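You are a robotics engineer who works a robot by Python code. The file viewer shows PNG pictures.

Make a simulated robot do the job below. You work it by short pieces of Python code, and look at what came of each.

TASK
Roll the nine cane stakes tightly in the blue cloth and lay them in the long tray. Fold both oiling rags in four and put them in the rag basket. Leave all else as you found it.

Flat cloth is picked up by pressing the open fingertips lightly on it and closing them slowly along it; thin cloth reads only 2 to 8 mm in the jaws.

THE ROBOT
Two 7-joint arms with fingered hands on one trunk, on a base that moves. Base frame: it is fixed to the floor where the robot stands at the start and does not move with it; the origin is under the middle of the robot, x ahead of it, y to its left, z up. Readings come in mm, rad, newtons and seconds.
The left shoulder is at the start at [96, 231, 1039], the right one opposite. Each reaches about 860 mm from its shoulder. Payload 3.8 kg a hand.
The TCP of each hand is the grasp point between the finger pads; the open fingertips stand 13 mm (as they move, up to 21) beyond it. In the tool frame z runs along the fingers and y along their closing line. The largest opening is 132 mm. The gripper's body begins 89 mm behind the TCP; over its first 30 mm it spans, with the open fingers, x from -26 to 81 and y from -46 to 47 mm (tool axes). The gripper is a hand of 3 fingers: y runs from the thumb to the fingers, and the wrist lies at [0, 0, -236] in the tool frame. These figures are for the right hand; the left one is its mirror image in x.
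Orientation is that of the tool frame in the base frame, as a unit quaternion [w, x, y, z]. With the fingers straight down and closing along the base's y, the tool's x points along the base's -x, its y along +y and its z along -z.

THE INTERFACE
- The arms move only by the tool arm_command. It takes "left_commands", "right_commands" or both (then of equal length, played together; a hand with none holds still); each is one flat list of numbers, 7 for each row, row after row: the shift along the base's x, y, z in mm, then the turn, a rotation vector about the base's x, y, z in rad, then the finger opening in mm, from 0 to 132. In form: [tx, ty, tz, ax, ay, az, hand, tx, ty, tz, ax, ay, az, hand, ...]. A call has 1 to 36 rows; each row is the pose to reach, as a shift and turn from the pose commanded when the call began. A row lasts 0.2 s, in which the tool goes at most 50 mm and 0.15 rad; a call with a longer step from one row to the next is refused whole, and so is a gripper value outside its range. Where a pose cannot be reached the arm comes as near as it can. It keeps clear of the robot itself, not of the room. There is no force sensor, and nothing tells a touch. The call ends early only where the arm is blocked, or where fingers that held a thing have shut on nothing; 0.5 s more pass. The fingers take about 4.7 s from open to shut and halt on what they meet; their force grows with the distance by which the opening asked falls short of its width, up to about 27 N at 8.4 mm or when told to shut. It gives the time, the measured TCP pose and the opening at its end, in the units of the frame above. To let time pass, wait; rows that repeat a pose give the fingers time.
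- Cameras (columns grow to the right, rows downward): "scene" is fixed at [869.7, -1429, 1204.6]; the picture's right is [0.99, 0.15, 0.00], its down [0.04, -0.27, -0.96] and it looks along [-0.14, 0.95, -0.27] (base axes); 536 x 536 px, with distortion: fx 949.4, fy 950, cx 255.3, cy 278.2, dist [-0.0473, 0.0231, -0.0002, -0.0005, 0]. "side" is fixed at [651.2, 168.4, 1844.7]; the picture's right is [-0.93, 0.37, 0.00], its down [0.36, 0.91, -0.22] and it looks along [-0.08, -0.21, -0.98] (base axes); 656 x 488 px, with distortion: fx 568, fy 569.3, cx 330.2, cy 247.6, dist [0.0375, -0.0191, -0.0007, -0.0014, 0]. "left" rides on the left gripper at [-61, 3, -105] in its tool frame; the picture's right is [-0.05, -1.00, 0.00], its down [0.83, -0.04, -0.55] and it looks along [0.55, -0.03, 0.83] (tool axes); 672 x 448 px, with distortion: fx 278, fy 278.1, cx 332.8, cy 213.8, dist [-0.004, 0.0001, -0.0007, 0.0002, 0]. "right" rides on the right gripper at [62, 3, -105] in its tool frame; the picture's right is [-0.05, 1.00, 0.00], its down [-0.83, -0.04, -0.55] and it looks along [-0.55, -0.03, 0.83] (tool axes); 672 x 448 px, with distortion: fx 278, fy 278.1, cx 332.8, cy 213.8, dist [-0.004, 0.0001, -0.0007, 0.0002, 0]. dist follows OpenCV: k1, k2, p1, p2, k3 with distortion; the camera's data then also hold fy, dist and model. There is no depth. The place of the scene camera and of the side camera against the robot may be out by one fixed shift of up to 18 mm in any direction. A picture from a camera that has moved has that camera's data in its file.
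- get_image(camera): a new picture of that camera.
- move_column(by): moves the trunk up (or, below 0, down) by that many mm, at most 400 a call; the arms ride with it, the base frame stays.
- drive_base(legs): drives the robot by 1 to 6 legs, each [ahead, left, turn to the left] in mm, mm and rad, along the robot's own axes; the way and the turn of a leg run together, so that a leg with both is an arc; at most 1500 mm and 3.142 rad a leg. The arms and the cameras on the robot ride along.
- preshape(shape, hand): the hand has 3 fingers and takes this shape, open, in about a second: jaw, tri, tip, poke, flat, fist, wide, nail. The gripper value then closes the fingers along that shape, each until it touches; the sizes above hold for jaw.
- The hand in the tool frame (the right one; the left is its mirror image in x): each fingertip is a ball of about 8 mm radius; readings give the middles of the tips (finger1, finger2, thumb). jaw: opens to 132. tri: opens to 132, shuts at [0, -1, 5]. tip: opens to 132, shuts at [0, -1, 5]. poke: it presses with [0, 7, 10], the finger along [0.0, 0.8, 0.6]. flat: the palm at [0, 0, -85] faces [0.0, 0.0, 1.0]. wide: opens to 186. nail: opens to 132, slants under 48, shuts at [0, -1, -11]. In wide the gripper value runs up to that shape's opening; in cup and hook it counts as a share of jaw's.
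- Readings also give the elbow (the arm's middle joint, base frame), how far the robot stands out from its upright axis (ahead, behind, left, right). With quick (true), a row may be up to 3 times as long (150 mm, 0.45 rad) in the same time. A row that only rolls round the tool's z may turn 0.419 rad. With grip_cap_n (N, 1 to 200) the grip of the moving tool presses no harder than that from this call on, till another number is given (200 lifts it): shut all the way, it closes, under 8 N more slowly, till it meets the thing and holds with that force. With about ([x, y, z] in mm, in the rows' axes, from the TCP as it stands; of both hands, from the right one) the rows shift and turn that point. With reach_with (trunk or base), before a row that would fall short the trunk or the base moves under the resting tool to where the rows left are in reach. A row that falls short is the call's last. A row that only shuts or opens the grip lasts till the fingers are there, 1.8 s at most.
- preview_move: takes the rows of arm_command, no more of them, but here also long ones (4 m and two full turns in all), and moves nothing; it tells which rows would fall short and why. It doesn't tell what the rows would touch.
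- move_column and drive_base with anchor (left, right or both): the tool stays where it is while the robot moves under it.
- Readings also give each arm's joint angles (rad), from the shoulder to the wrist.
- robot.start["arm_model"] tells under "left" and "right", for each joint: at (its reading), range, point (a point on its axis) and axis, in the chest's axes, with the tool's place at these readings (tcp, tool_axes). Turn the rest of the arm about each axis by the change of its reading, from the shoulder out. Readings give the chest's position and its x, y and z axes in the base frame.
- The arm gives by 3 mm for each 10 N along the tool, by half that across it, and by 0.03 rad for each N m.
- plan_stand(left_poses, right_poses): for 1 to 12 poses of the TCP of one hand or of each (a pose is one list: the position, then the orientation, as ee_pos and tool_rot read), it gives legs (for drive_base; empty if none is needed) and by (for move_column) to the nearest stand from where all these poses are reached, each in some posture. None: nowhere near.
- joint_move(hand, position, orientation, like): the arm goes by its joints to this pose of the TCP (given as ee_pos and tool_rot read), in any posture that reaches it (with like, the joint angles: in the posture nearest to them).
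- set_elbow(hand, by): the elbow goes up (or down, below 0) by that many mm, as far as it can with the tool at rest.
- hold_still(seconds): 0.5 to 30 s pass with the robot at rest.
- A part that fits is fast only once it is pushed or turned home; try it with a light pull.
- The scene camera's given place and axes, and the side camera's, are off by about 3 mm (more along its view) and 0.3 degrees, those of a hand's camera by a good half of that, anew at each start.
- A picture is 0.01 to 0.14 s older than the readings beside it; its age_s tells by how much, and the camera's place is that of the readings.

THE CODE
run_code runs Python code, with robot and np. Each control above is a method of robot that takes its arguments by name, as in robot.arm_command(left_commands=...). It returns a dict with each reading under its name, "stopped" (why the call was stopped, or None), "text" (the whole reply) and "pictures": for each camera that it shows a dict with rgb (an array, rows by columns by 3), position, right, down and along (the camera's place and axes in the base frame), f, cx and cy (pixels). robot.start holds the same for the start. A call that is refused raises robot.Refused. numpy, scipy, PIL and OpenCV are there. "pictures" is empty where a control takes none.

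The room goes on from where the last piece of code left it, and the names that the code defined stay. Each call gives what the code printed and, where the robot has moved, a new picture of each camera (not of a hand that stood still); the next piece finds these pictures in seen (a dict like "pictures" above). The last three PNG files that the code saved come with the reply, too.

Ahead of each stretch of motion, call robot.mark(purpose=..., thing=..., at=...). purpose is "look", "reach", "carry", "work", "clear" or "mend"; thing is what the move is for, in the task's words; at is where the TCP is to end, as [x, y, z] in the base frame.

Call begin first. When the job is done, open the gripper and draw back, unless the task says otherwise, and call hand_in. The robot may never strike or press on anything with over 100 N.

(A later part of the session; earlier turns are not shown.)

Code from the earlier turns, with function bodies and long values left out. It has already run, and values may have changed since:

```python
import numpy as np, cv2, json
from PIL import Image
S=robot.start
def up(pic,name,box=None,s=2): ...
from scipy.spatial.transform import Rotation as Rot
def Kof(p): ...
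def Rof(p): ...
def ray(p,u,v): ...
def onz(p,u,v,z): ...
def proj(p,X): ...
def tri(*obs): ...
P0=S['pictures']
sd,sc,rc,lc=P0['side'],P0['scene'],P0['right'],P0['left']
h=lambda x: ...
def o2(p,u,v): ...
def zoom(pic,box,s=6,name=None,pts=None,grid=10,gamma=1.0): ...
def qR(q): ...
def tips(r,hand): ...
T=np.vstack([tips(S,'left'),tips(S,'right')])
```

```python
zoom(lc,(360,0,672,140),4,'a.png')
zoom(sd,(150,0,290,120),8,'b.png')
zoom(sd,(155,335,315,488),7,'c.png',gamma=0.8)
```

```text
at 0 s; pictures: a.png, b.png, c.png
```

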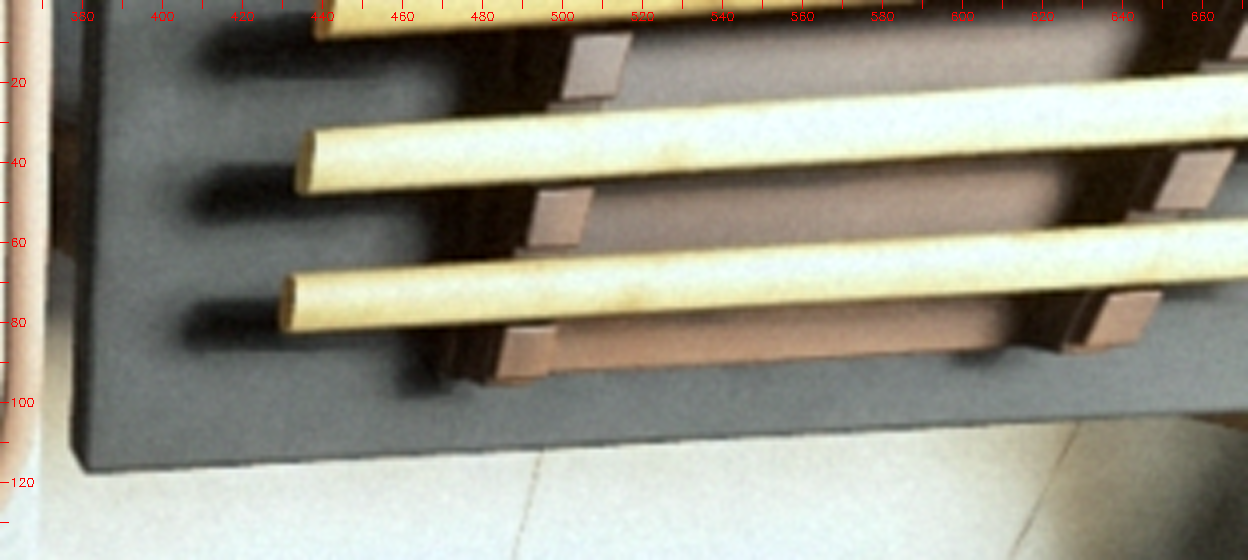

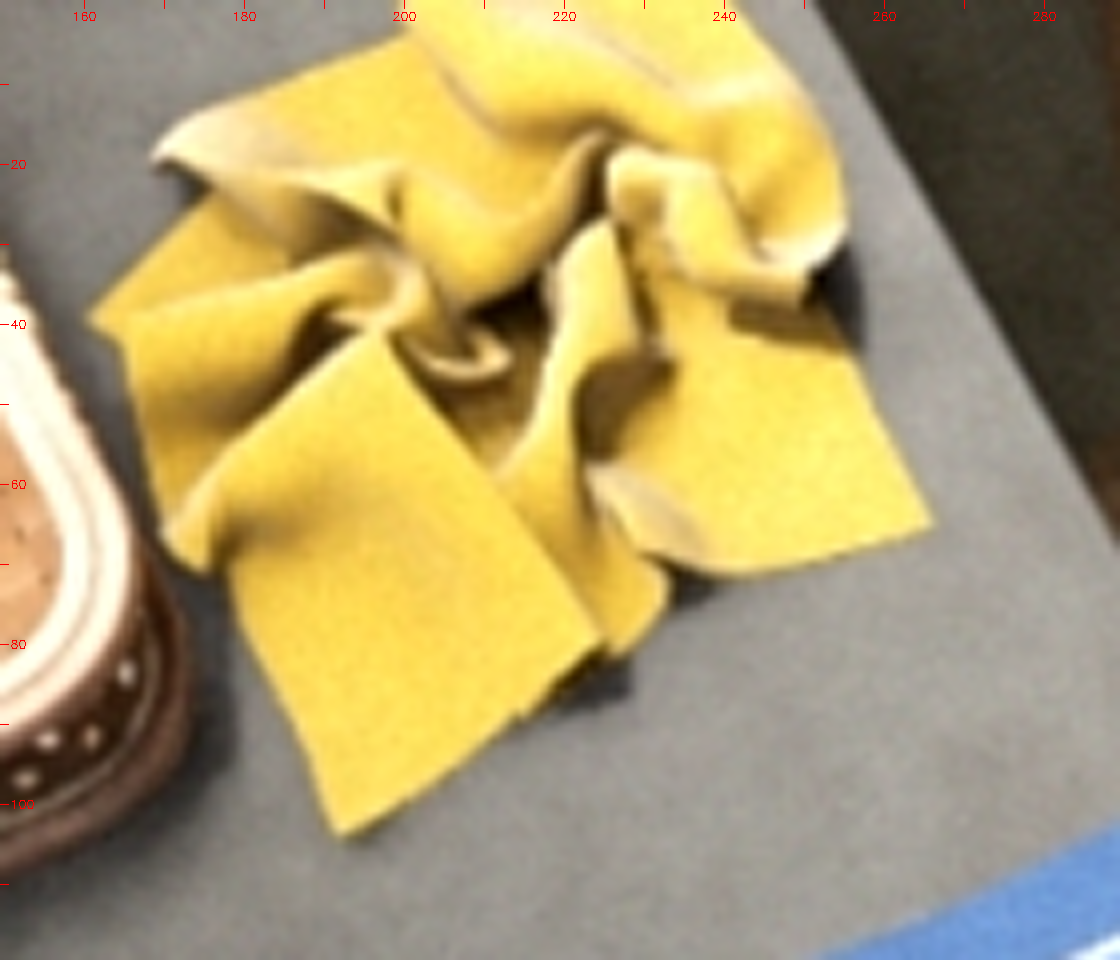

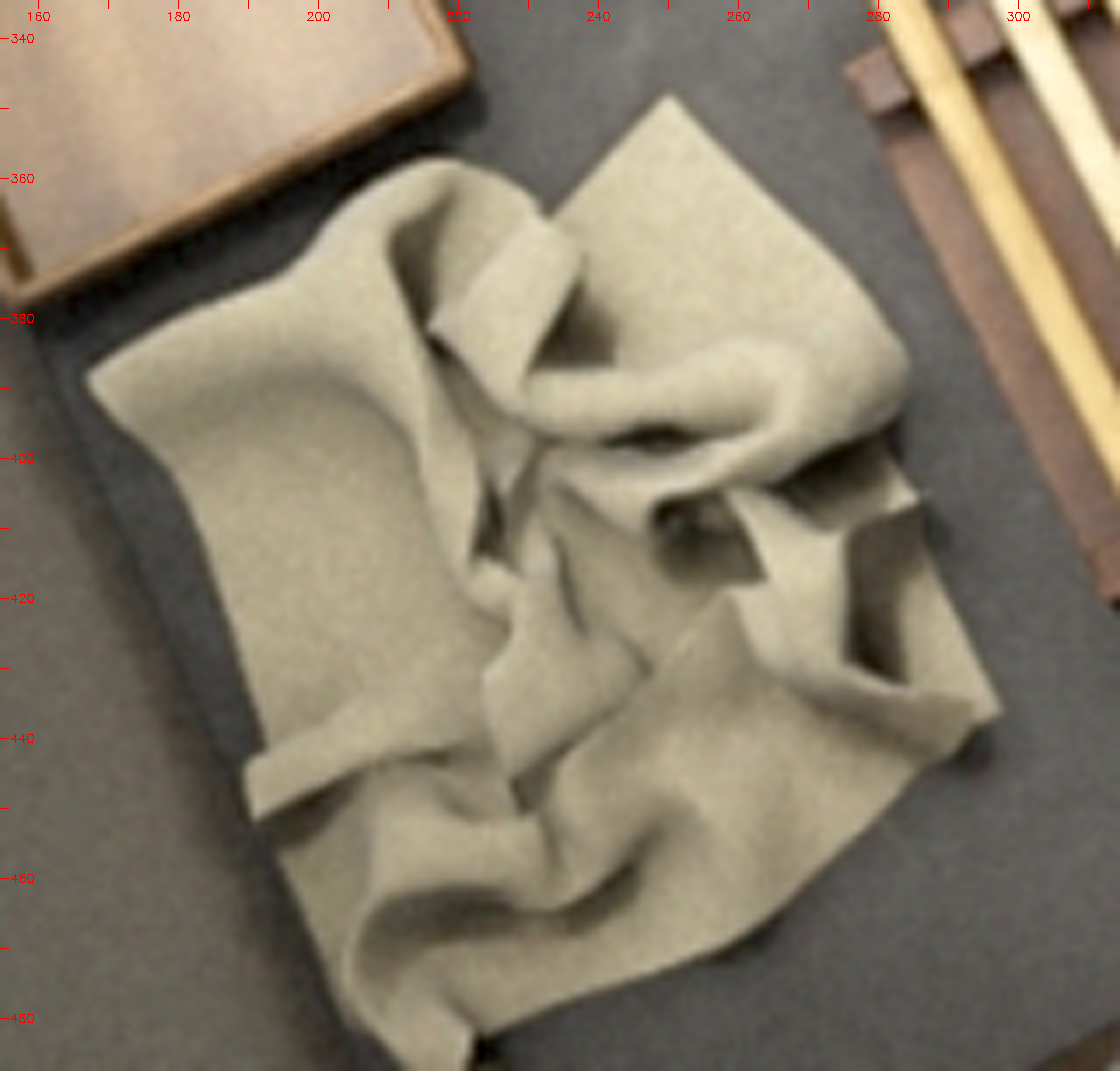

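```python
from scipy.optimize import least_squares
def zz(x0,y0,s): return lambda X,Y:(x0+X/s-0.5,y0+Y/s-0.5)
a=zz(260,250,5);b=zz(100,200,5);c=zz(170,140,5);d=zz(360,0,4);e=zz(0,0,2)
F={}
sn=[(584,56),(519,89),(456,122),(394,155),(329,189),(264,222),(199,257),(133,291),(67,325)]
sf=[(920,668),(855,705),(790,740),(722,778),(656,815),(590,852),(522,890),(455,928),(386,966)]
cn=[(311,228),(392,229),(472,230),(552,231),(633,232),(714,233),(795,234),(876,235),(957,236)]
rn=[(1085,284),(1089,362),(1094,434),(1098,501),(1102,564),(1105,623),(1108,679),(1111,732),(1114,782)]
for i in range(9): F['sn%d'%i]={'side':a(*sn[i]),'scene':b(*cn[i]),'right':c(*rn[i])}
F['sf0']={'side':a(*sf[0]),'left':d(288,304),'right':e(1150,344)}
F['sf1']={'side':a(*sf[1]),'left':d(305,163),'right':e(1138,379)}
F['tc']={'side':a(1059,711),'left':d(88,472)}
F['c_nl']={'side':e(731,469),'scene':b(250,335),'right':c(872,241)}
F['c_fl']={'side':e(433,611),'scene':b(1233,358),'right':c(949,894)}
F['c_nr']={'side':e(587,204),'scene':b(60,652)}
F['c_fr']={'side':e(300,331),'right':c(241,963)}
for i,(p,q) in enumerate(zip([(711,441),(686,408),(665,372),(647,336),(627,297),(611,263)],[(762,267),(630,305),(496,322),(363,336),(233,353),(106,367)])): F['c_sn%d'%i]={'side':e(*p),'right':c(*q)}
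for i,(p,q) in enumerate(zip([(417,584),(398,545),(378,510),(356,473),(342,433),(329,394),(311,357)],[(875,906),(780,916),(686,931),(591,941),(495,944),(399,945),(306,956)])): F['c_sf%d'%i]={'side':e(*p),'right':c(*q)}
F['t_nl']={'side':e(445,692),'scene':e(713,497),'right':c(1130,928)}
F['t_fl']={'side':e(315,757),'scene':e(866,499),'right':c(1140,1112)}
F['t_nr']={'side':e(271,328),'right':c(230,1035)}
F['t_fr']={'side':e(146,386),'right':c(333,1184)}
F['g_c']={'side':zz(155,335,7)(669,94),'scene':b(1155,279),'right':c(1188,838)}
f1=zz(10,60,6)
known=[('scene',T[5],f1(188,325)),('scene',T[3],f1(355,268)),('scene',T[4],f1(441,270)),('scene',T[2],f1(921,402)),('scene',T[1],f1(995,347)),('scene',T[0],f1(1066,348)),
('side',T[4],zz(410,80,6)(347,745)),('side',T[3],zz(410,80,6)(436,710)),('side',T[2],zz(460,350,6)(150,175))]
names=list(F);cams=['side','scene','right','left']
def adj(p,t,w):
    q=dict(p);R=Rot.from_rotvec(w).as_matrix()
    q['position']=np.array(p['position'])+t
    for k in('right','down','along'): q[k]=R@np.array(p[k])
    return q
def unpack(x):
    sh=x[:3];C={}
    for i,k in enumerate(cams):
        t=x[3+6*i:6+6*i]+(sh if i<2 else 0);C[k]=adj(P0[k],t,x[6+6*i:9+6*i])
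    return C,x[27],x[28],x[29:].reshape(-1,3)
def res(x):
    C,zt,zs,X=unpack(x);r=[]
    for n,Xi in zip(names,X):
        for k,uv in F[n].items(): r+=list((proj(C[k],Xi)[0]-uv)/0.6)
        if n.startswith('c_'): r.append((Xi[2]-zt-1.5)/0.7)
        if n=='tc': r.append((Xi[2]-zt)/0.7)
        if n[0]=='s': r.append((Xi[2]-zs)/0.3)
    for k,Xk,uv in known: r+=list((proj(C[k],Xk)[0]-uv)/2.0)
    r+=list(x[:3]/12)
    for i in range(4):
        r+=list(x[3+6*i:6+6*i]/(2.5 if i<2 else 2.5));r+=list(x[6+6*i:9+6*i]/(0.004 if i<2 else 0.005))
    return np.array(r)
X0=np.array([tri(*[(P0[k],*uv) for k,uv in F[n].items()])[0] for n in names])
x0=np.r_[np.zeros(27),800,825,X0.ravel()]
sol=least_squares(res,x0,x_scale='jac')
C,zt,zs,X=unpack(sol.x)
print('cost',sol.cost,len(sol.fun));print(sol.x[:3]);print(sol.x[3:27].reshape(4,6).round(4));print(zt,zs)
for n,Xi in zip(names,X):print(n,Xi.round(1),{k:(proj(C[k],Xi)[0]-uv).round(1).tolist() for k,uv in F[n].items()})
for k,Xk,uv in known: print(k,(proj(C[k],Xk)[0]-uv).round(1))
```

```text
cost 27.04186123865907 242
[  1.16442103  -2.178721   -13.7926038 ]
[[ 6.0500e-01  2.2580e-01  6.1850e-01  1.2000e-03  8.0000e-04 -3.0000e-04]
 [-5.5460e-01 -3.2030e-01 -1.2172e+00 -1.7000e-03 -8.0000e-04  4.2000e-03]
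 [-1.5560e-01  2.0051e+00 -4.4930e-01 -2.9000e-03 -7.9000e-03  1.1000e-03]
 [ 2.5880e-01  6.5080e-01 -9.3440e-01  7.0000e-04 -4.0000e-04  7.0000e-04]]
799.3537304262481 821.3714685353646
sn0 [499.4   7.8 821.4] {'side': [-0.5, 0.0], 'scene': [-0.2, -0.1], 'right': [0.1, -0.2]}
sn1 [525.5  10.4 821.4] {'side': [-0.2, -0.0], 'scene': [-0.1, -0.1], 'right': [0.1, -0.1]}
sn2 [551.1  13.3 821.4] {'side': [-0.2, 0.0], 'scene': [-0.1, -0.1], 'right': [0.0, -0.0]}
sn3 [576.6  16.2 821.4] {'side': [-0.3, 0.1], 'scene': [-0.2, -0.1], 'right': [0.0, -0.1]}
sn4 [602.5  19.  821.3] {'side': [-0.1, 0.0], 'scene': [-0.1, -0.2], 'right': [-0.0, 0.0]}
sn5 [628.4  21.6 821.3] {'side': [0.0, 0.1], 'scene': [-0.1, -0.1], 'right': [-0.1, 0.1]}
sn6 [654.3  24.5 821.3] {'side': [0.1, -0.1], 'scene': [0.0, -0.2], 'right': [0.0, 0.1]}
sn7 [680.3  27.2 821.3] {'side': [0.2, -0.1], 'scene': [0.2, -0.2], 'right': [-0.1, 0.0]}
sn8 [706.2  29.9 821.4] {'side': [0.3, -0.0], 'scene': [0.3, -0.2], 'right': [-0.1, -0.1]}
sf0 [474.2 249.6 821.4] {'side': [-0.1, 0.2], 'left': [-0.1, -0.0], 'right': [-0.3, -0.2]}
sf1 [500.2 252.7 821.4] {'side': [-0.1, 0.3], 'left': [-0.1, -0.0], 'right': [-0.3, -0.3]}
tc [430.5 283.  799.3] {'side': [0.2, 0.3], 'left': [0.2, -0.0]}
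c_nl [494.7 -50.  800.9] {'side': [0.3, -0.2], 'scene': [0.3, 0.1], 'right': [0.0, -0.0]}
c_fl [797.4 -27.  800.6] {'side': [0.1, 0.2], 'scene': [-0.1, -0.2], 'right': [-0.3, 0.1]}
c_nr [ 524.4 -349.9  801. ] {'side': [0.1, -0.0], 'scene': [0.1, 0.2]}
c_fr [ 827.2 -326.9  801.1] {'side': [-0.2, 0.3], 'right': [-0.2, -0.5]}
c_sn0 [502.1 -81.9 800.7] {'side': [0.2, -0.1], 'right': [0.0, 0.2]}
c_sn1 [ 512.4 -121.2  800.9] {'side': [-0.2, -0.3], 'right': [0.3, -0.1]}
c_sn2 [ 516.9 -161.7  800.7] {'side': [0.1, -0.4], 'right': [0.3, 0.2]}
c_sn3 [ 519.6 -202.1  800.7] {'side': [0.0, -0.6], 'right': [0.4, 0.1]}
c_sn4 [ 523.6 -243.8  800.8] {'side': [0.2, 0.6], 'right': [-0.5, 0.1]}
c_sn5 [ 525.9 -282.9  801. ] {'side': [-0.3, 0.4], 'right': [-0.2, -0.3]}
c_sf0 [802.9 -56.3 800.8] {'side': [-0.1, -0.2], 'right': [0.2, -0.1]}
c_sf1 [807.3 -96.3 800.9] {'side': [-0.0, 0.1], 'right': [-0.1, -0.1]}
c_sf2 [ 814.2 -134.9  801.1] {'side': [-0.3, -0.2], 'right': [0.3, -0.5]}
c_sf3 [ 821.3 -175.8  800.8] {'side': [-0.0, -0.2], 'right': [0.3, 0.1]}
c_sf4 [ 821.3 -216.8  800.8] {'side': [0.0, -0.0], 'right': [0.0, 0.1]}
c_sf5 [ 820.6 -257.5  800.8] {'side': [0.1, 0.0], 'right': [-0.0, 0.2]}
c_sf6 [ 825.2 -298.4  800.9] {'side': [-0.0, 0.2], 'right': [-0.1, -0.1]}
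t_nl [807.8  46.4 816.1] {'side': [0.5, -0.4], 'scene': [-0.5, 1.6], 'right': [0.9, 2.1]}
t_fl [929.9  57.7 819.7] {'side': [0.1, -0.1], 'scene': [0.3, -0.4], 'right': [-0.1, -0.6]}
t_nr [ 847.2 -329.7  822.4] {'side': [0.0, 0.1], 'right': [-0.1, 0.0]}
t_fr [ 970.2 -316.4  823.4] {'side': [0.0, 0.2], 'right': [-0.3, 0.0]}
g_c [766.6  67.4 799.9] {'side': [-0.2, -0.0], 'scene': [0.0, -0.1], 'right': [0.1, -0.3]}
scene [0.5 1.2]
scene [0.1 1.4]
scene [-0.   0.9]
scene [-0.2 -0.8]
scene [-0.5 -0.1]
scene [-0.2 -0.5]
side [-0.8 -0.7]
side [-0.6  0.1]
side [2. 3.]
at 0 s; pictures: none, as the robot has not moved
```

```python
CAL={k:sol.x[3+6*i:9+6*i].copy() for i,k in enumerate(cams)}
SH=sol.x[:3].copy()
ZT=799.5
def fix(p,k):
    if k in('side','scene'): return adj(p,CAL[k][:3]+SH,CAL[k][3:])
    # correction rides with the camera
    R0=Rof(P0[k]);R=Rof(p)
    return adj(p,R.T@R0@CAL[k][:3],R.T@R0@CAL[k][3:])
TH=np.arctan2(29.9-7.8,706.2-499.4);print(np.degrees(TH))
EU=np.array([np.cos(TH),np.sin(TH),0]);EV=np.array([-np.sin(TH),np.cos(TH),0]);EZ=np.array([0,0,1.])
def W(u,v,z): return u*EU+v*EV+z*EZ
def UV(X): X=np.array(X,float);return np.stack([X@EU,X@EV,X[...,2]],-1)
def ortho(p,z,box,s=1.0,name=None,grid=50,gamma=1.0,pts=None):
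    u0,u1,v0,v1=box
    # picture: up=+u, left=+v
    us=u1-(np.arange(int((u1-u0)*s))+.5)/s; vs=v1-(np.arange(int((v1-v0)*s))+.5)/s
    U,V=np.meshgrid(us,vs,indexing='ij')
    X=U[...,None]*EU+V[...,None]*EV+z*EZ
    uv=proj(p,X.reshape(-1,3)).reshape(*U.shape,2).astype(np.float32)
    im=cv2.remap(p['rgb'],uv[...,0],uv[...,1],cv2.INTER_CUBIC)
    if gamma!=1: im=(255*(im/255.)**gamma).astype(np.uint8)
    if grid:
        ov=im.copy()
        for u in range(int(np.ceil(u0/grid))*grid,int(u1),grid):
            Y=int((u1-u)*s);cv2.line(ov,(0,Y),(im.shape[1],Y),(255,0,0),1)
        for v in range(int(np.ceil(v0/grid))*grid,int(v1),grid):
            Xp=int((v1-v)*s);cv2.line(ov,(Xp,0),(Xp,im.shape[0]),(255,0,0),1)
        im=cv2.addWeighted(im,0.72,ov,0.28,0)
        for u in range(int(np.ceil(u0/grid))*grid,int(u1),grid): cv2.putText(im,str(u),(2,int((u1-u)*s)-2),0,0.42,(255,40,40),1)
        for v in range(int(np.ceil(v0/grid))*grid,int(v1),grid): cv2.putText(im,str(v),(int((v1-v)*s)+2,12),0,0.42,(255,40,40),1)
    if pts is not None:
        for q in pts: cv2.circle(im,(int((v1-q[1])*s),int((u1-q[0])*s)),3,(255,0,255),1)
    if name: Image.fromarray(im).save(name)
    return im
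ortho(fix(sd,'side'),ZT,(400,1000,-850,350),1.2,'a.png')
for n,Xi in zip(names,X):print(n,UV(Xi).round(1))
scf=fix(sc,'scene');sdf=fix(sd,'side')
print('table right corners',UV(onz(scf,*e(19,921),ZT)),UV(onz(scf,*e(1071,945),ZT)))
print('yellow corners',UV(onz(scf,*e(105,852),ZT)),UV(onz(scf,*e(477,828),ZT)),UV(onz(sdf,*e(533,132),ZT)),UV(onz(sdf,*e(385,210),ZT)),UV(onz(sdf,*zz(150,0,8)(88,320),ZT)))
zoom(sc,(30,310,280,450),5,'b.png')
zoom(sc,(300,200,440,270),9,'c.png',gamma=1.5)
```

```text
6.09985085316363
sn0 [497.4 -45.3 821.4]
sn1 [523.6 -45.5 821.4]
sn2 [549.4 -45.3 821.4]
sn3 [575.  -45.2 821.4]
sn4 [601.1 -45.1 821.3]
sn5 [627.1 -45.3 821.3]
sn6 [653.2 -45.2 821.3]
sn7 [679.3 -45.3 821.3]
sn8 [705.3 -45.3 821.4]
sf0 [498.  197.8 821.4]
sf1 [524.2 198.1 821.4]
tc [458.2 235.7 799.3]
c_nl [ 486.6 -102.3  800.9]
c_fl [ 790.1 -111.6  800.6]
c_nr [ 484.3 -403.6  801. ]
c_fr [ 787.7 -413.   801.1]
c_sn0 [ 490.5 -134.8  800.7]
c_sn1 [ 496.6 -175.   800.9]
c_sn2 [ 496.8 -215.7  800.7]
c_sn3 [ 495.2 -256.1  800.7]
c_sn4 [ 494.8 -298.1  800.8]
c_sn5 [ 492.9 -337.2  801. ]
c_sf0 [ 792.4 -141.3  800.8]
c_sf1 [ 792.5 -181.5  800.9]
c_sf2 [ 795.2 -220.7  801.1]
c_sf3 [ 798.  -262.   800.8]
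c_sf4 [ 793.6 -302.8  800.8]
c_sf5 [ 788.6 -343.2  800.8]
c_sf6 [ 788.8 -384.4  800.9]
t_nl [808.2 -39.7 816.1]
t_fl [930.8 -41.4 819.7]
t_nr [ 807.4 -417.8  822.4]
t_fr [ 931.1 -417.7  823.4]
g_c [769.4 -14.5 799.9]
table right corners [ 458.70718849 -756.68192575  799.5       ] [ 924.8154235  -758.83607484  799.5       ]
yellow corners [ 479.11213298 -682.44994888  799.5       ] [ 657.51298955 -645.39352015  799.5       ] [ 496.59515957 -498.54518783  799.5       ] [ 662.69845359 -490.39215321  799.5       ] [ 658.80467108 -647.2600541   799.5       ]
at 0 s; pictures: a.png, b.png, c.png
```

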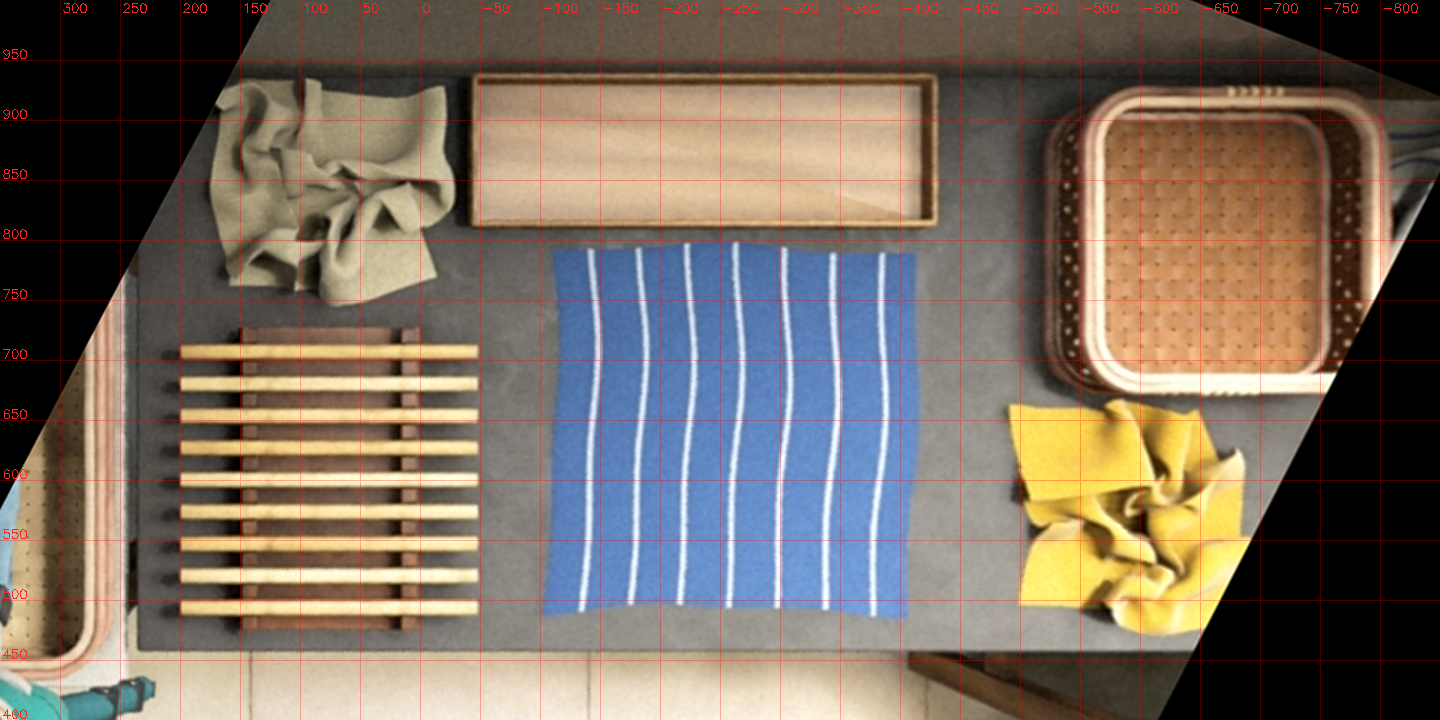

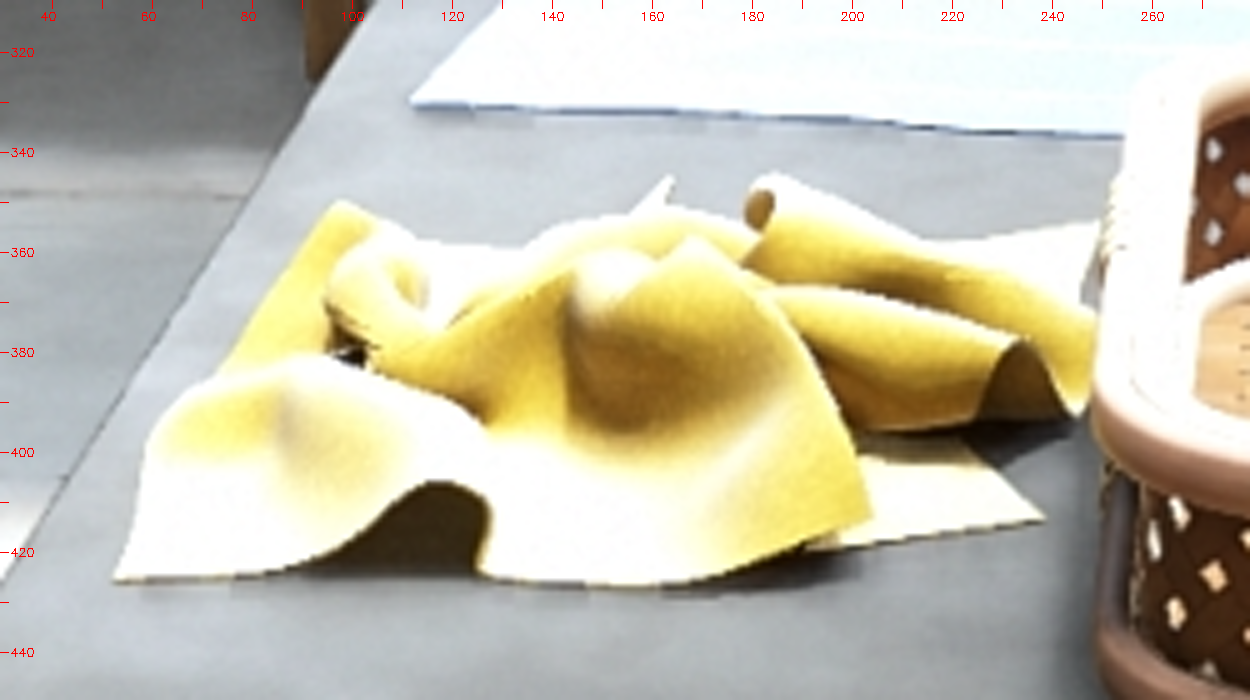

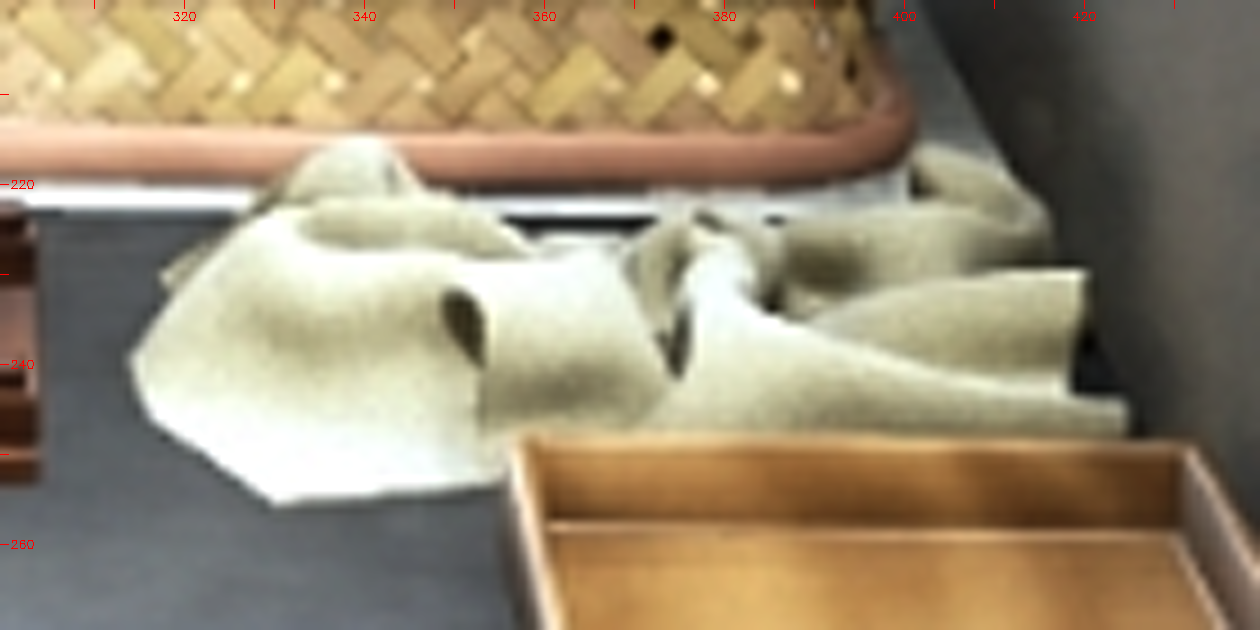

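```python
RD=Rot.from_quat([0,1,0,0])  # tool down, y along +y
def ori(yaw=0,tilt=0,roll=0):
    """yaw (deg) about z from table axes; tilt (deg) about v: + = wrist leans away from robot (+u); roll about u: + = wrist leans to -v"""
    return Rot.from_rotvec(EZ*TH)*Rot.from_euler('y',tilt,degrees=True)*Rot.from_euler('x',roll,degrees=True)*Rot.from_euler('z',yaw,degrees=True)*RD
def wq(R): q=R.as_quat(); return [q[3],q[0],q[1],q[2]]
def pose(u,v,z,R): return [float(x) for x in list(W(u,v,z))+wq(R)]
print(ori(-90,20).as_matrix().round(2))
print('feet',UV(onz(sdf,451,230,20)),UV(onz(sdf,476,283,20)),'belly',UV(onz(sdf,541,140,900)),UV(onz(sdf,541,140,1000)),UV(onz(sdf,541,140,800)))
for yaw in(-90,90):
    Lp=[pose(497,76,830,ori(yaw)),pose(705,76,830,ori(yaw)),pose(590,-257,820,ori(yaw)),pose(500,-170,812,ori(yaw)),pose(760,-170,825,ori(yaw,25)),pose(600,-170,825,ori(yaw,-25)),pose(870,-140,830,ori(yaw,-15))]
    Rp=[pose(500,-345,812,ori(yaw)),pose(760,-345,825,ori(yaw,25)),pose(600,-345,825,ori(yaw,-25)),pose(870,-315,830,ori(yaw,-15))]
    r=robot.plan_stand(left_poses=Lp,right_poses=Rp);print(yaw,r['text'])
```

```text
[[-0.11  0.93 -0.34]
 [ 0.99  0.1  -0.04]
 [ 0.   -0.34 -0.94]]
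feet [  94.45293308 -132.2638187    20.        ] [112.72072341  56.91301684  20.        ] belly [151.70984222 -87.85231034 900.        ] [ 207.02225654  -68.10283695 1000.        ] [  96.3974279  -107.60178373  800.        ]
-90 legs: None
by: None
90 legs: None
by: None
at 0 s; pictures: scene, side
```

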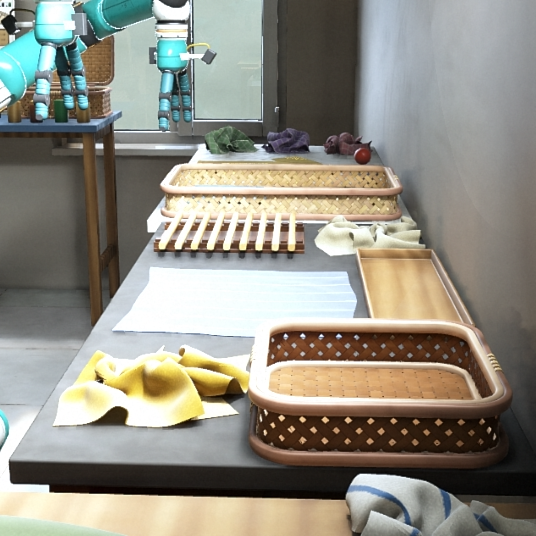

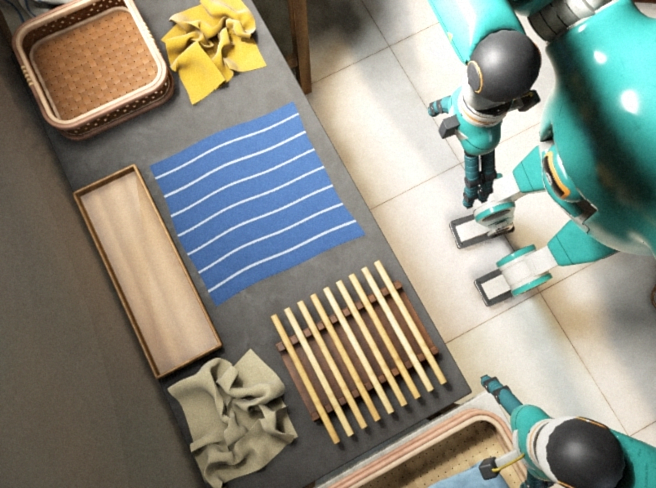

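```python
AM=S['arm_model']
def fk(hand,q):
    m=AM[hand];R=np.eye(3);t=np.zeros(3);pts=[];axs=[]
    for i in range(7):
        p=np.array(m['point'][i]);ax=np.array(m['axis'][i]);ax=ax/np.linalg.norm(ax)
        pts.append(R@p+t);axs.append(R@ax)
        Ri=Rot.from_rotvec(ax*(q[i]-m['at'][i])).as_matrix()
        t=R@(p-Ri@p)+t;R=R@Ri
    return R@np.array(m['tcp'])+t,R@np.array(m['tool_axes']).T,np.array(pts),np.array(axs)
def chest_of(r): return np.array(r['chest position']),np.array(r['chest axes']).T
def chest_at(u,v,yaw=0,cp=(53,2,1022.2),pitch=0.5435):
    Rz=Rot.from_rotvec(EZ*(TH+yaw)).as_matrix()
    return W(u,v,0)+Rz@np.array([cp[0],0,cp[2]]),Rz@Rot.from_euler('y',pitch).as_matrix()
def ik(hand,X,R,ch,q0=None,it=120):
    cp,cR=ch;Xc=cR.T@(X-cp);Rc=cR.T@R.as_matrix();m=AM[hand]
    lo,hi=np.array(m['range']).T;q=np.array(m['at'] if q0 is None else q0,float)
    for k in range(it):
        p,Rt,pts,axs=fk(hand,q)
        er=np.r_[(Xc-p)/300,Rot.from_matrix(Rc@Rt.T).as_rotvec()]
        if np.linalg.norm(er)<1e-3:break
        J=np.vstack([np.cross(axs,p-pts).T/300,axs.T])
        w=np.ones(7)
        for _ in range(2):
            dq=(J*w).T@np.linalg.solve((J*w)@(J*w).T+0.003*np.eye(6),er)*w
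            w=np.where(((q+dq>hi-0.03)&(dq>0))|((q+dq<lo+0.03)&(dq<0)),0.02,w)
        n=np.abs(dq).max()
        q=np.clip(q+dq*min(1,0.25/n),lo+0.02,hi-0.02)
    return q,np.linalg.norm(er)*300,cp+cR@pts[3]
p,Rt,_,_=fk('left',S['left_joint angles']);cp,cR=chest_of(S);print(cp+cR@p)
def tst(hand,lst,ch):
    for (u,v,z,yaw,tilt) in lst:
        q,er,el=ik(hand,W(u,v,z),ori(yaw,tilt),ch);print(hand[0],(u,v,z,yaw,tilt),'err %.0f'%er,q.round(2),UV(el).round(0))
for yaw in(-90,90):
    ch=chest_at(170,-250)
    tst('left',[(497,76,830,yaw,0),(705,76,830,yaw,0),(590,-257,820,yaw,0),(500,-170,812,yaw,0),(760,-170,825,yaw,25),(600,-170,825,yaw,-25),(870,-140,830,yaw,-20)],ch)
    tst('right',[(500,-345,812,yaw,0),(760,-345,825,yaw,25),(600,-345,825,yaw,-25),(870,-315,830,yaw,-20)],ch)
    Lp=[pose(497,76,830,ori(yaw)),pose(705,76,830,ori(yaw)),pose(590,-257,820,ori(yaw)),pose(500,-170,812,ori(yaw))]
    print(robot.plan_stand(left_poses=Lp,right_poses=[pose(500,-345,812,ori(yaw))])['text'])
    print(robot.plan_stand(left_poses=[pose(760,-170,825,ori(yaw,25)),pose(600,-170,825,ori(yaw,-25))],right_poses=[pose(760,-345,825,ori(yaw,25)),pose(600,-345,825,ori(yaw,-25))])['text'])
```

```text
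[442.52462479 332.26823184 984.93247931]
l (497, 76, 830, -90, 0) err 1 [ 2.95  2.07 -2.36  2.49 -1.46  1.51 -2.2 ] [ 300.  300. 1080.]
l (705, 76, 830, -90, 0) err 0 [ 2.3   1.49 -1.81  1.74 -1.3   1.36 -2.48] [ 456.  232. 1122.]
l (590, -257, 820, -90, 0) err 0 [ 2.49  0.75 -1.76  1.94 -1.24  1.18 -1.56] [ 564.   22. 1161.]
l (500, -170, 812, -90, 0) err 0 [ 2.95  0.81 -2.28  2.4  -1.17  0.69 -1.49] [ 489.   30. 1270.]
l (760, -170, 825, -90, 25) err 0 [ 2.2   0.5  -1.68  0.61 -0.99  1.84 -2.57] [ 592.  -38. 1058.]
l (600, -170, 825, -90, -25) err 0 [ 2.95  0.78 -2.31  2.4  -1.82  0.8  -1.  ] [ 491.   20. 1270.]
l (870, -140, 830, -90, -20) err 0 [ 2.28  0.84 -1.72  1.27 -1.52  1.15 -2.2 ] [ 575.   63. 1103.]
r (500, -345, 812, -90, 0) err 0 [ 1.61  0.83 -0.79  2.43  1.57 -1.97  1.87] [ 552. -616.  932.]
r (760, -345, 825, -90, 25) err 0 [ 2.23  0.55 -1.78  0.66  2.24 -1.81  0.55] [ 592. -475. 1068.]
r (600, -345, 825, -90, -25) err 0 [ 1.64  0.87 -0.86  2.43  1.1  -1.99  1.69] [ 552. -624.  944.]
r (870, -315, 830, -90, -20) err 0 [ 2.28  0.73 -1.7   1.2   1.62 -1.17  0.98] [ 584. -527. 1099.]
legs: [[75.0, -75.0, 0.0], [0.0, 0.0, -0.262]]
by: 0.0
legs: [[225.0, -150.0, 0.0]]
by: -100.0
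l (497, 76, 830, 90, 0) err 1 [ 2.95  2.07 -2.36  2.49 -1.46  1.51  0.95] [ 301.  300. 1080.]
l (705, 76, 830, 90, 0) err 0 [ 2.42  1.48 -1.97  1.73 -1.26  1.3   0.64] [ 456.  226. 1137.]
l (590, -257, 820, 90, 0) err 0 [ 2.71  0.68 -2.03  1.93 -1.05  0.96  1.47] [ 538.   -9. 1215.]
l (500, -170, 812, 90, 0) err 0 [ 2.95  0.81 -2.28  2.4  -1.17  0.69  1.65] [ 489.   30. 1270.]
l (760, -170, 825, 90, 25) err 0 [ 2.27  0.49 -1.93  0.61 -0.76  1.78  0.52] [ 590.  -45. 1073.]
l (600, -170, 825, 90, -25) err 0 [ 2.93  0.79 -2.29  2.4  -1.82  0.81  2.14] [ 493.   24. 1267.]
l (870, -140, 830, 90, -20) err 0 [ 2.39  0.82 -1.92  1.27 -1.38  1.04  0.93] [ 571.   50. 1129.]
r (500, -345, 812, 90, 0) err 0 [ 1.6   0.83 -0.79  2.43  1.57 -1.98 -1.27] [ 552. -615.  931.]
r (760, -345, 825, 90, 25) err 0 [ 2.11  0.55 -1.36  0.66  1.87 -1.93 -2.52] [ 594. -482. 1038.]
r (600, -345, 825, 90, -25) err 0 [ 1.76  0.95 -1.01  2.44  1.15 -1.86 -1.39] [ 555. -634.  985.]
r (870, -315, 830, 90, -20) err 0 [ 2.16  0.73 -1.47  1.2   1.45 -1.3  -2.16] [ 588. -536. 1067.]
legs: [[75.0, -75.0, 0.0], [0.0, 0.0, -0.262]]
by: 0.0
legs: [[225.0, -150.0, 0.0]]
by: -100.0
at 0 s; pictures: scene, side
```

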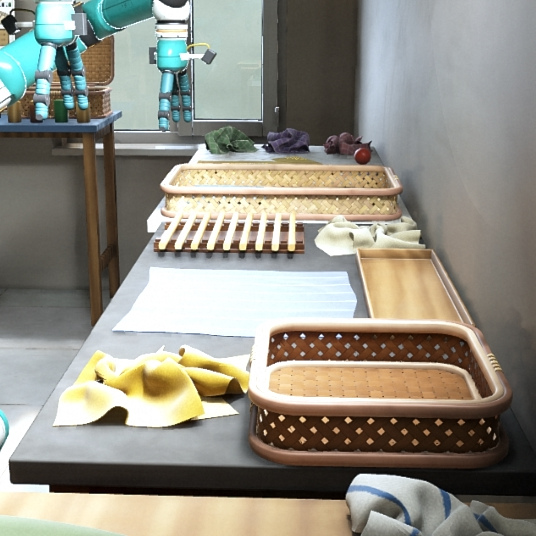

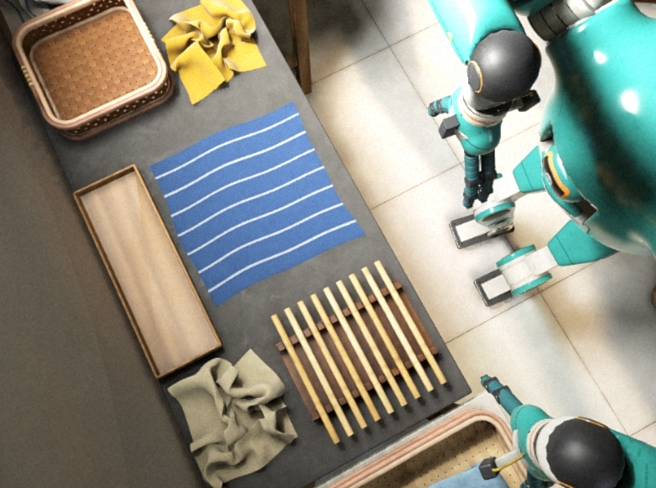

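```python
cur=S;CMD={};LOG=[]
def sync(r,hands=('left','right')):
    for hd in hands:
        g=CMD[hd][2] if hd in CMD else 132.
        CMD[hd]=[np.array(r[hd+'_ee_pos'],float),qR(r[hd+'_tool_rot']),g]
sync(S)
def show(r=None):
    r=r or cur
    for hd in('left','right'):
        Rm=(Rot.from_rotvec(-EZ*TH)*qR(r[hd+'_tool_rot'])).as_matrix()
        print(hd,'uvz',UV(r[hd+'_ee_pos']).round(1),'w',r[hd+'_width'],'zax',Rm[:,2].round(2),'yax',Rm[:,1].round(2),'tips',r[hd+'_fingertips'],'q',np.round(r[hd+'_joint angles'],2),'elb',UV(r[hd+'_elbow']).round(0))
    print('t',r['clock'],'stopped',r['stopped'])
def K(p=None,R=None,g=None): return (p,R,g)
def build(keys,smooth=1.5):
    """keys: list of dict(L=(uvz,R,g),R=(...),v=mm per row,n=min rows,w=rad per row)"""
    hands=[hd for hd,k in(('left','L'),('right','R')) if any(k in s for s in keys)]
    st={hd:np.r_[np.zeros(6),CMD[hd][2]] for hd in hands};Ts=[0];V={hd:[st[hd].copy()] for hd in hands}
    for s in keys:
        n=s.get('n',0.3)
        for hd in hands:
            k=s.get('L' if hd=='left' else 'R');x=st[hd].copy()
            if k is not None:
                p,R,g=(list(k)+[None]*3)[:3]
                if p is not None:x[:3]=W(*p)-CMD[hd][0]
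                if R is not None:x[3:6]=(R*CMD[hd][1].inv()).as_rotvec()
                if g is not None:x[6]=g
            dl=x-st[hd]
            n=max(n,np.linalg.norm(dl[:3])/s.get('v',44),np.linalg.norm(dl[3:6])/s.get('w',0.135))
            st[hd]=x;V[hd].append(x)
        Ts.append(Ts[-1]+n)
    Ts=np.array(Ts);N=int(np.ceil(Ts[-1]+smooth-1e-6));Ts=Ts*(N-smooth)/Ts[-1]
    out={}
    for hd in hands:
        A=np.array(V[hd]);rows=[]
        for i in range(1,N+1):
            tt=i-np.linspace(0,smooth,9)
            rows.append([np.interp(tt,Ts,A[:,j]).mean() for j in range(7)])
        out[hd]=np.array(rows)
    return out
def send(rows,**kw):
    global cur
    N=len(next(iter(rows.values())));i=0
    base={hd:(CMD[hd][0].copy(),CMD[hd][1]) for hd in rows}
    while i<N:
        j=min(N,i+36);args={}
        for hd,A in rows.items():
            B=A[i:j].copy()
            B[:,:3]=base[hd][0]+B[:,:3]-CMD[hd][0]
            B[:,3:6]=(Rot.from_rotvec(A[i:j,3:6])*base[hd][1]*CMD[hd][1].inv()).as_rotvec()
            B[:,6]=np.clip(B[:,6],0,132)
            args[hd+'_commands']=[round(float(x),4) for x in B.ravel()]
        r=robot.arm_command(**args,**kw);cur=r;LOG.append(r)
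        if r['stopped']:
            print('STOPPED',r['stopped'],r['text'][:600]);sync(r,list(rows))
            for hd,A in rows.items(): CMD[hd][2]=A[j-1,6]
            return r
        for hd,A in rows.items(): CMD[hd]=[base[hd][0]+A[j-1,:3],Rot.from_rotvec(A[j-1,3:6])*base[hd][1],A[j-1,6]]
        i=j
    return r
def go(keys,smooth=1.5,**kw): return send(build(keys,smooth),**kw)
def prev(keys,smooth=1.5):
    rows=build(keys,smooth);N=len(next(iter(rows.values())));idx=np.unique(np.linspace(0,N-1,min(N,36)).round().astype(int))
    r=robot.preview_move(**{hd+'_commands':[round(float(x),4) for x in A[idx].ravel()] for hd,A in rows.items()});print(N,'rows:',r['text'][:900]);return r
def mark(p,t,at): robot.mark(purpose=p,thing=t,at=[round(float(x),1) for x in W(*at)])
def pic(k):
    r=robot.get_image(camera=k);return fix(r['pictures'][k],k)
mark('reach','cane stakes',(543,77,985))
r=robot.drive_base(legs=[[116,-247,0.1075]]);cur=r;sync(r);show();print(r['text'])
```

```text
left uvz [544.9  82.5 984.9] w 131.8 zax [-0.01  0.   -1.  ] yax [-0.01  1.    0.  ] tips [[-12.4, 74.8, 4.2], [11.8, 73.5, 5.0], [-0.1, -75.1, 3.7]] q [ 2.68  1.71 -1.74  1.92 -1.13  1.76 -0.82] elb [ 314.  260. 1155.]
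right uvz [ 469.2 -311.7 1045.8] w 131.8 zax [-0.01  0.   -1.  ] yax [-0.01  1.    0.  ] tips [[11.4, 74.5, 5.7], [-12.3, 73.4, 5.0], [-0.3, -75.0, 3.3]] q [ 2.66  1.05 -1.31  1.93  2.26 -1.72 -0.03] elb [ 440. -603. 1220.]
t 3.1 stopped None
clock: 3.1
left_ee_pos: [533.1, 139.9, 984.9]
left_tool_rot: [-0.003, -0.058, 0.998, 0.0]
left_width: 131.8
left_shape: jaw
left_fingertips: [[-12.4, 74.8, 4.2], [11.8, 73.5, 5.0], [-0.1, -75.1, 3.7]]
left_joint angles: [2.681, 1.709, -1.737, 1.915, -1.129, 1.758, -0.819]
left_elbow: [284.9, 292.0, 1154.8]
right_ee_pos: [499.7, -260.1, 1045.8]
right_tool_rot: [-0.003, -0.056, 0.998, 0.002]
right_width: 131.8
right_shape: jaw
right_fingertips: [[11.4, 74.5, 5.7], [-12.3, 73.4, 5.0], [-0.3, -75.0, 3.3]]
right_joint angles: [2.663, 1.049, -1.311, 1.932, 2.257, -1.716, -0.033]
right_elbow: [501.3, -552.9, 1219.8]
trunk travel left (down, up): [-322.0, 160.0]
robot x, y, heading: [129.6, -238.5, 0.112]
stands out: [530.0, 280.0, 580.0, 410.0]
chest position: [180.9, -233.4, 1022.2]
chest axes: [[0.8507, 0.094, -0.5172], [-0.1096, 0.994, 0.0003], [0.5141, 0.0565, 0.8559]]
at 3 s; pictures: scene, right, left, side
```

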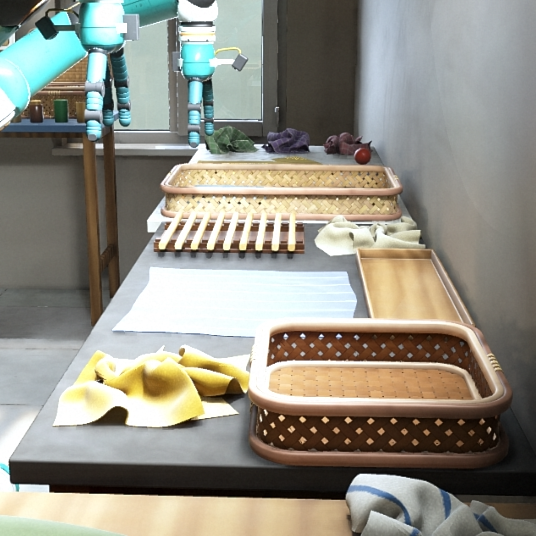

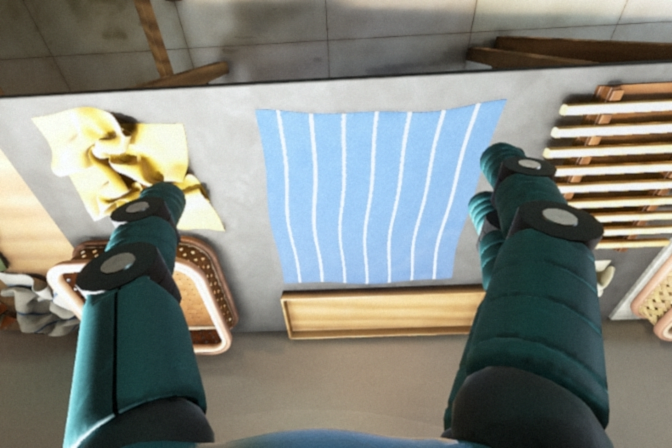

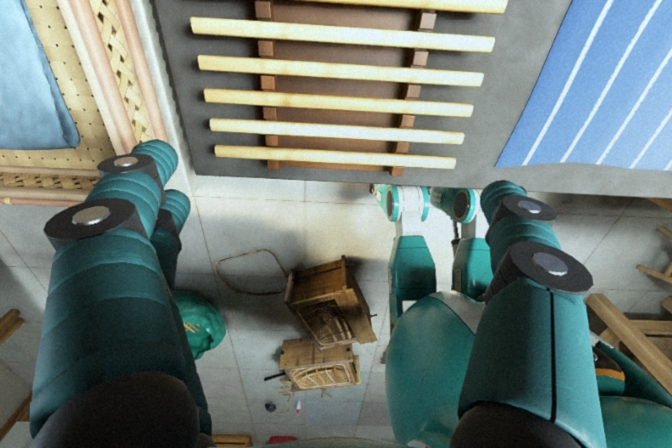

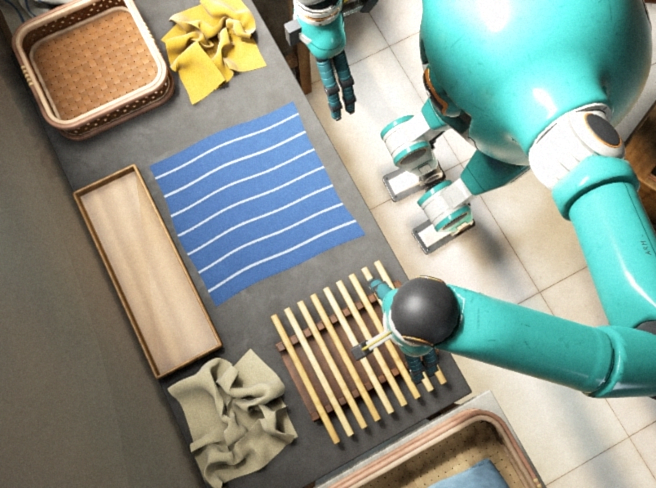

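```python
P1={k:fix(v,k) for k,v in seen.items()}
pts=[(497.5+26*i,v) for i in range(9) for v in(-45.3,198)]
ortho(P1['left'],821.4,(440,640,-70,230),4,'a.png',pts=pts)
ortho(P1['right'],801,(440,950,-720,-50),2,'b.png',pts=[UV(x)[:2] for n,x in zip(names,X) if n[0]=='c'])
```

```text
at 3 s; pictures: a.png, b.png
```

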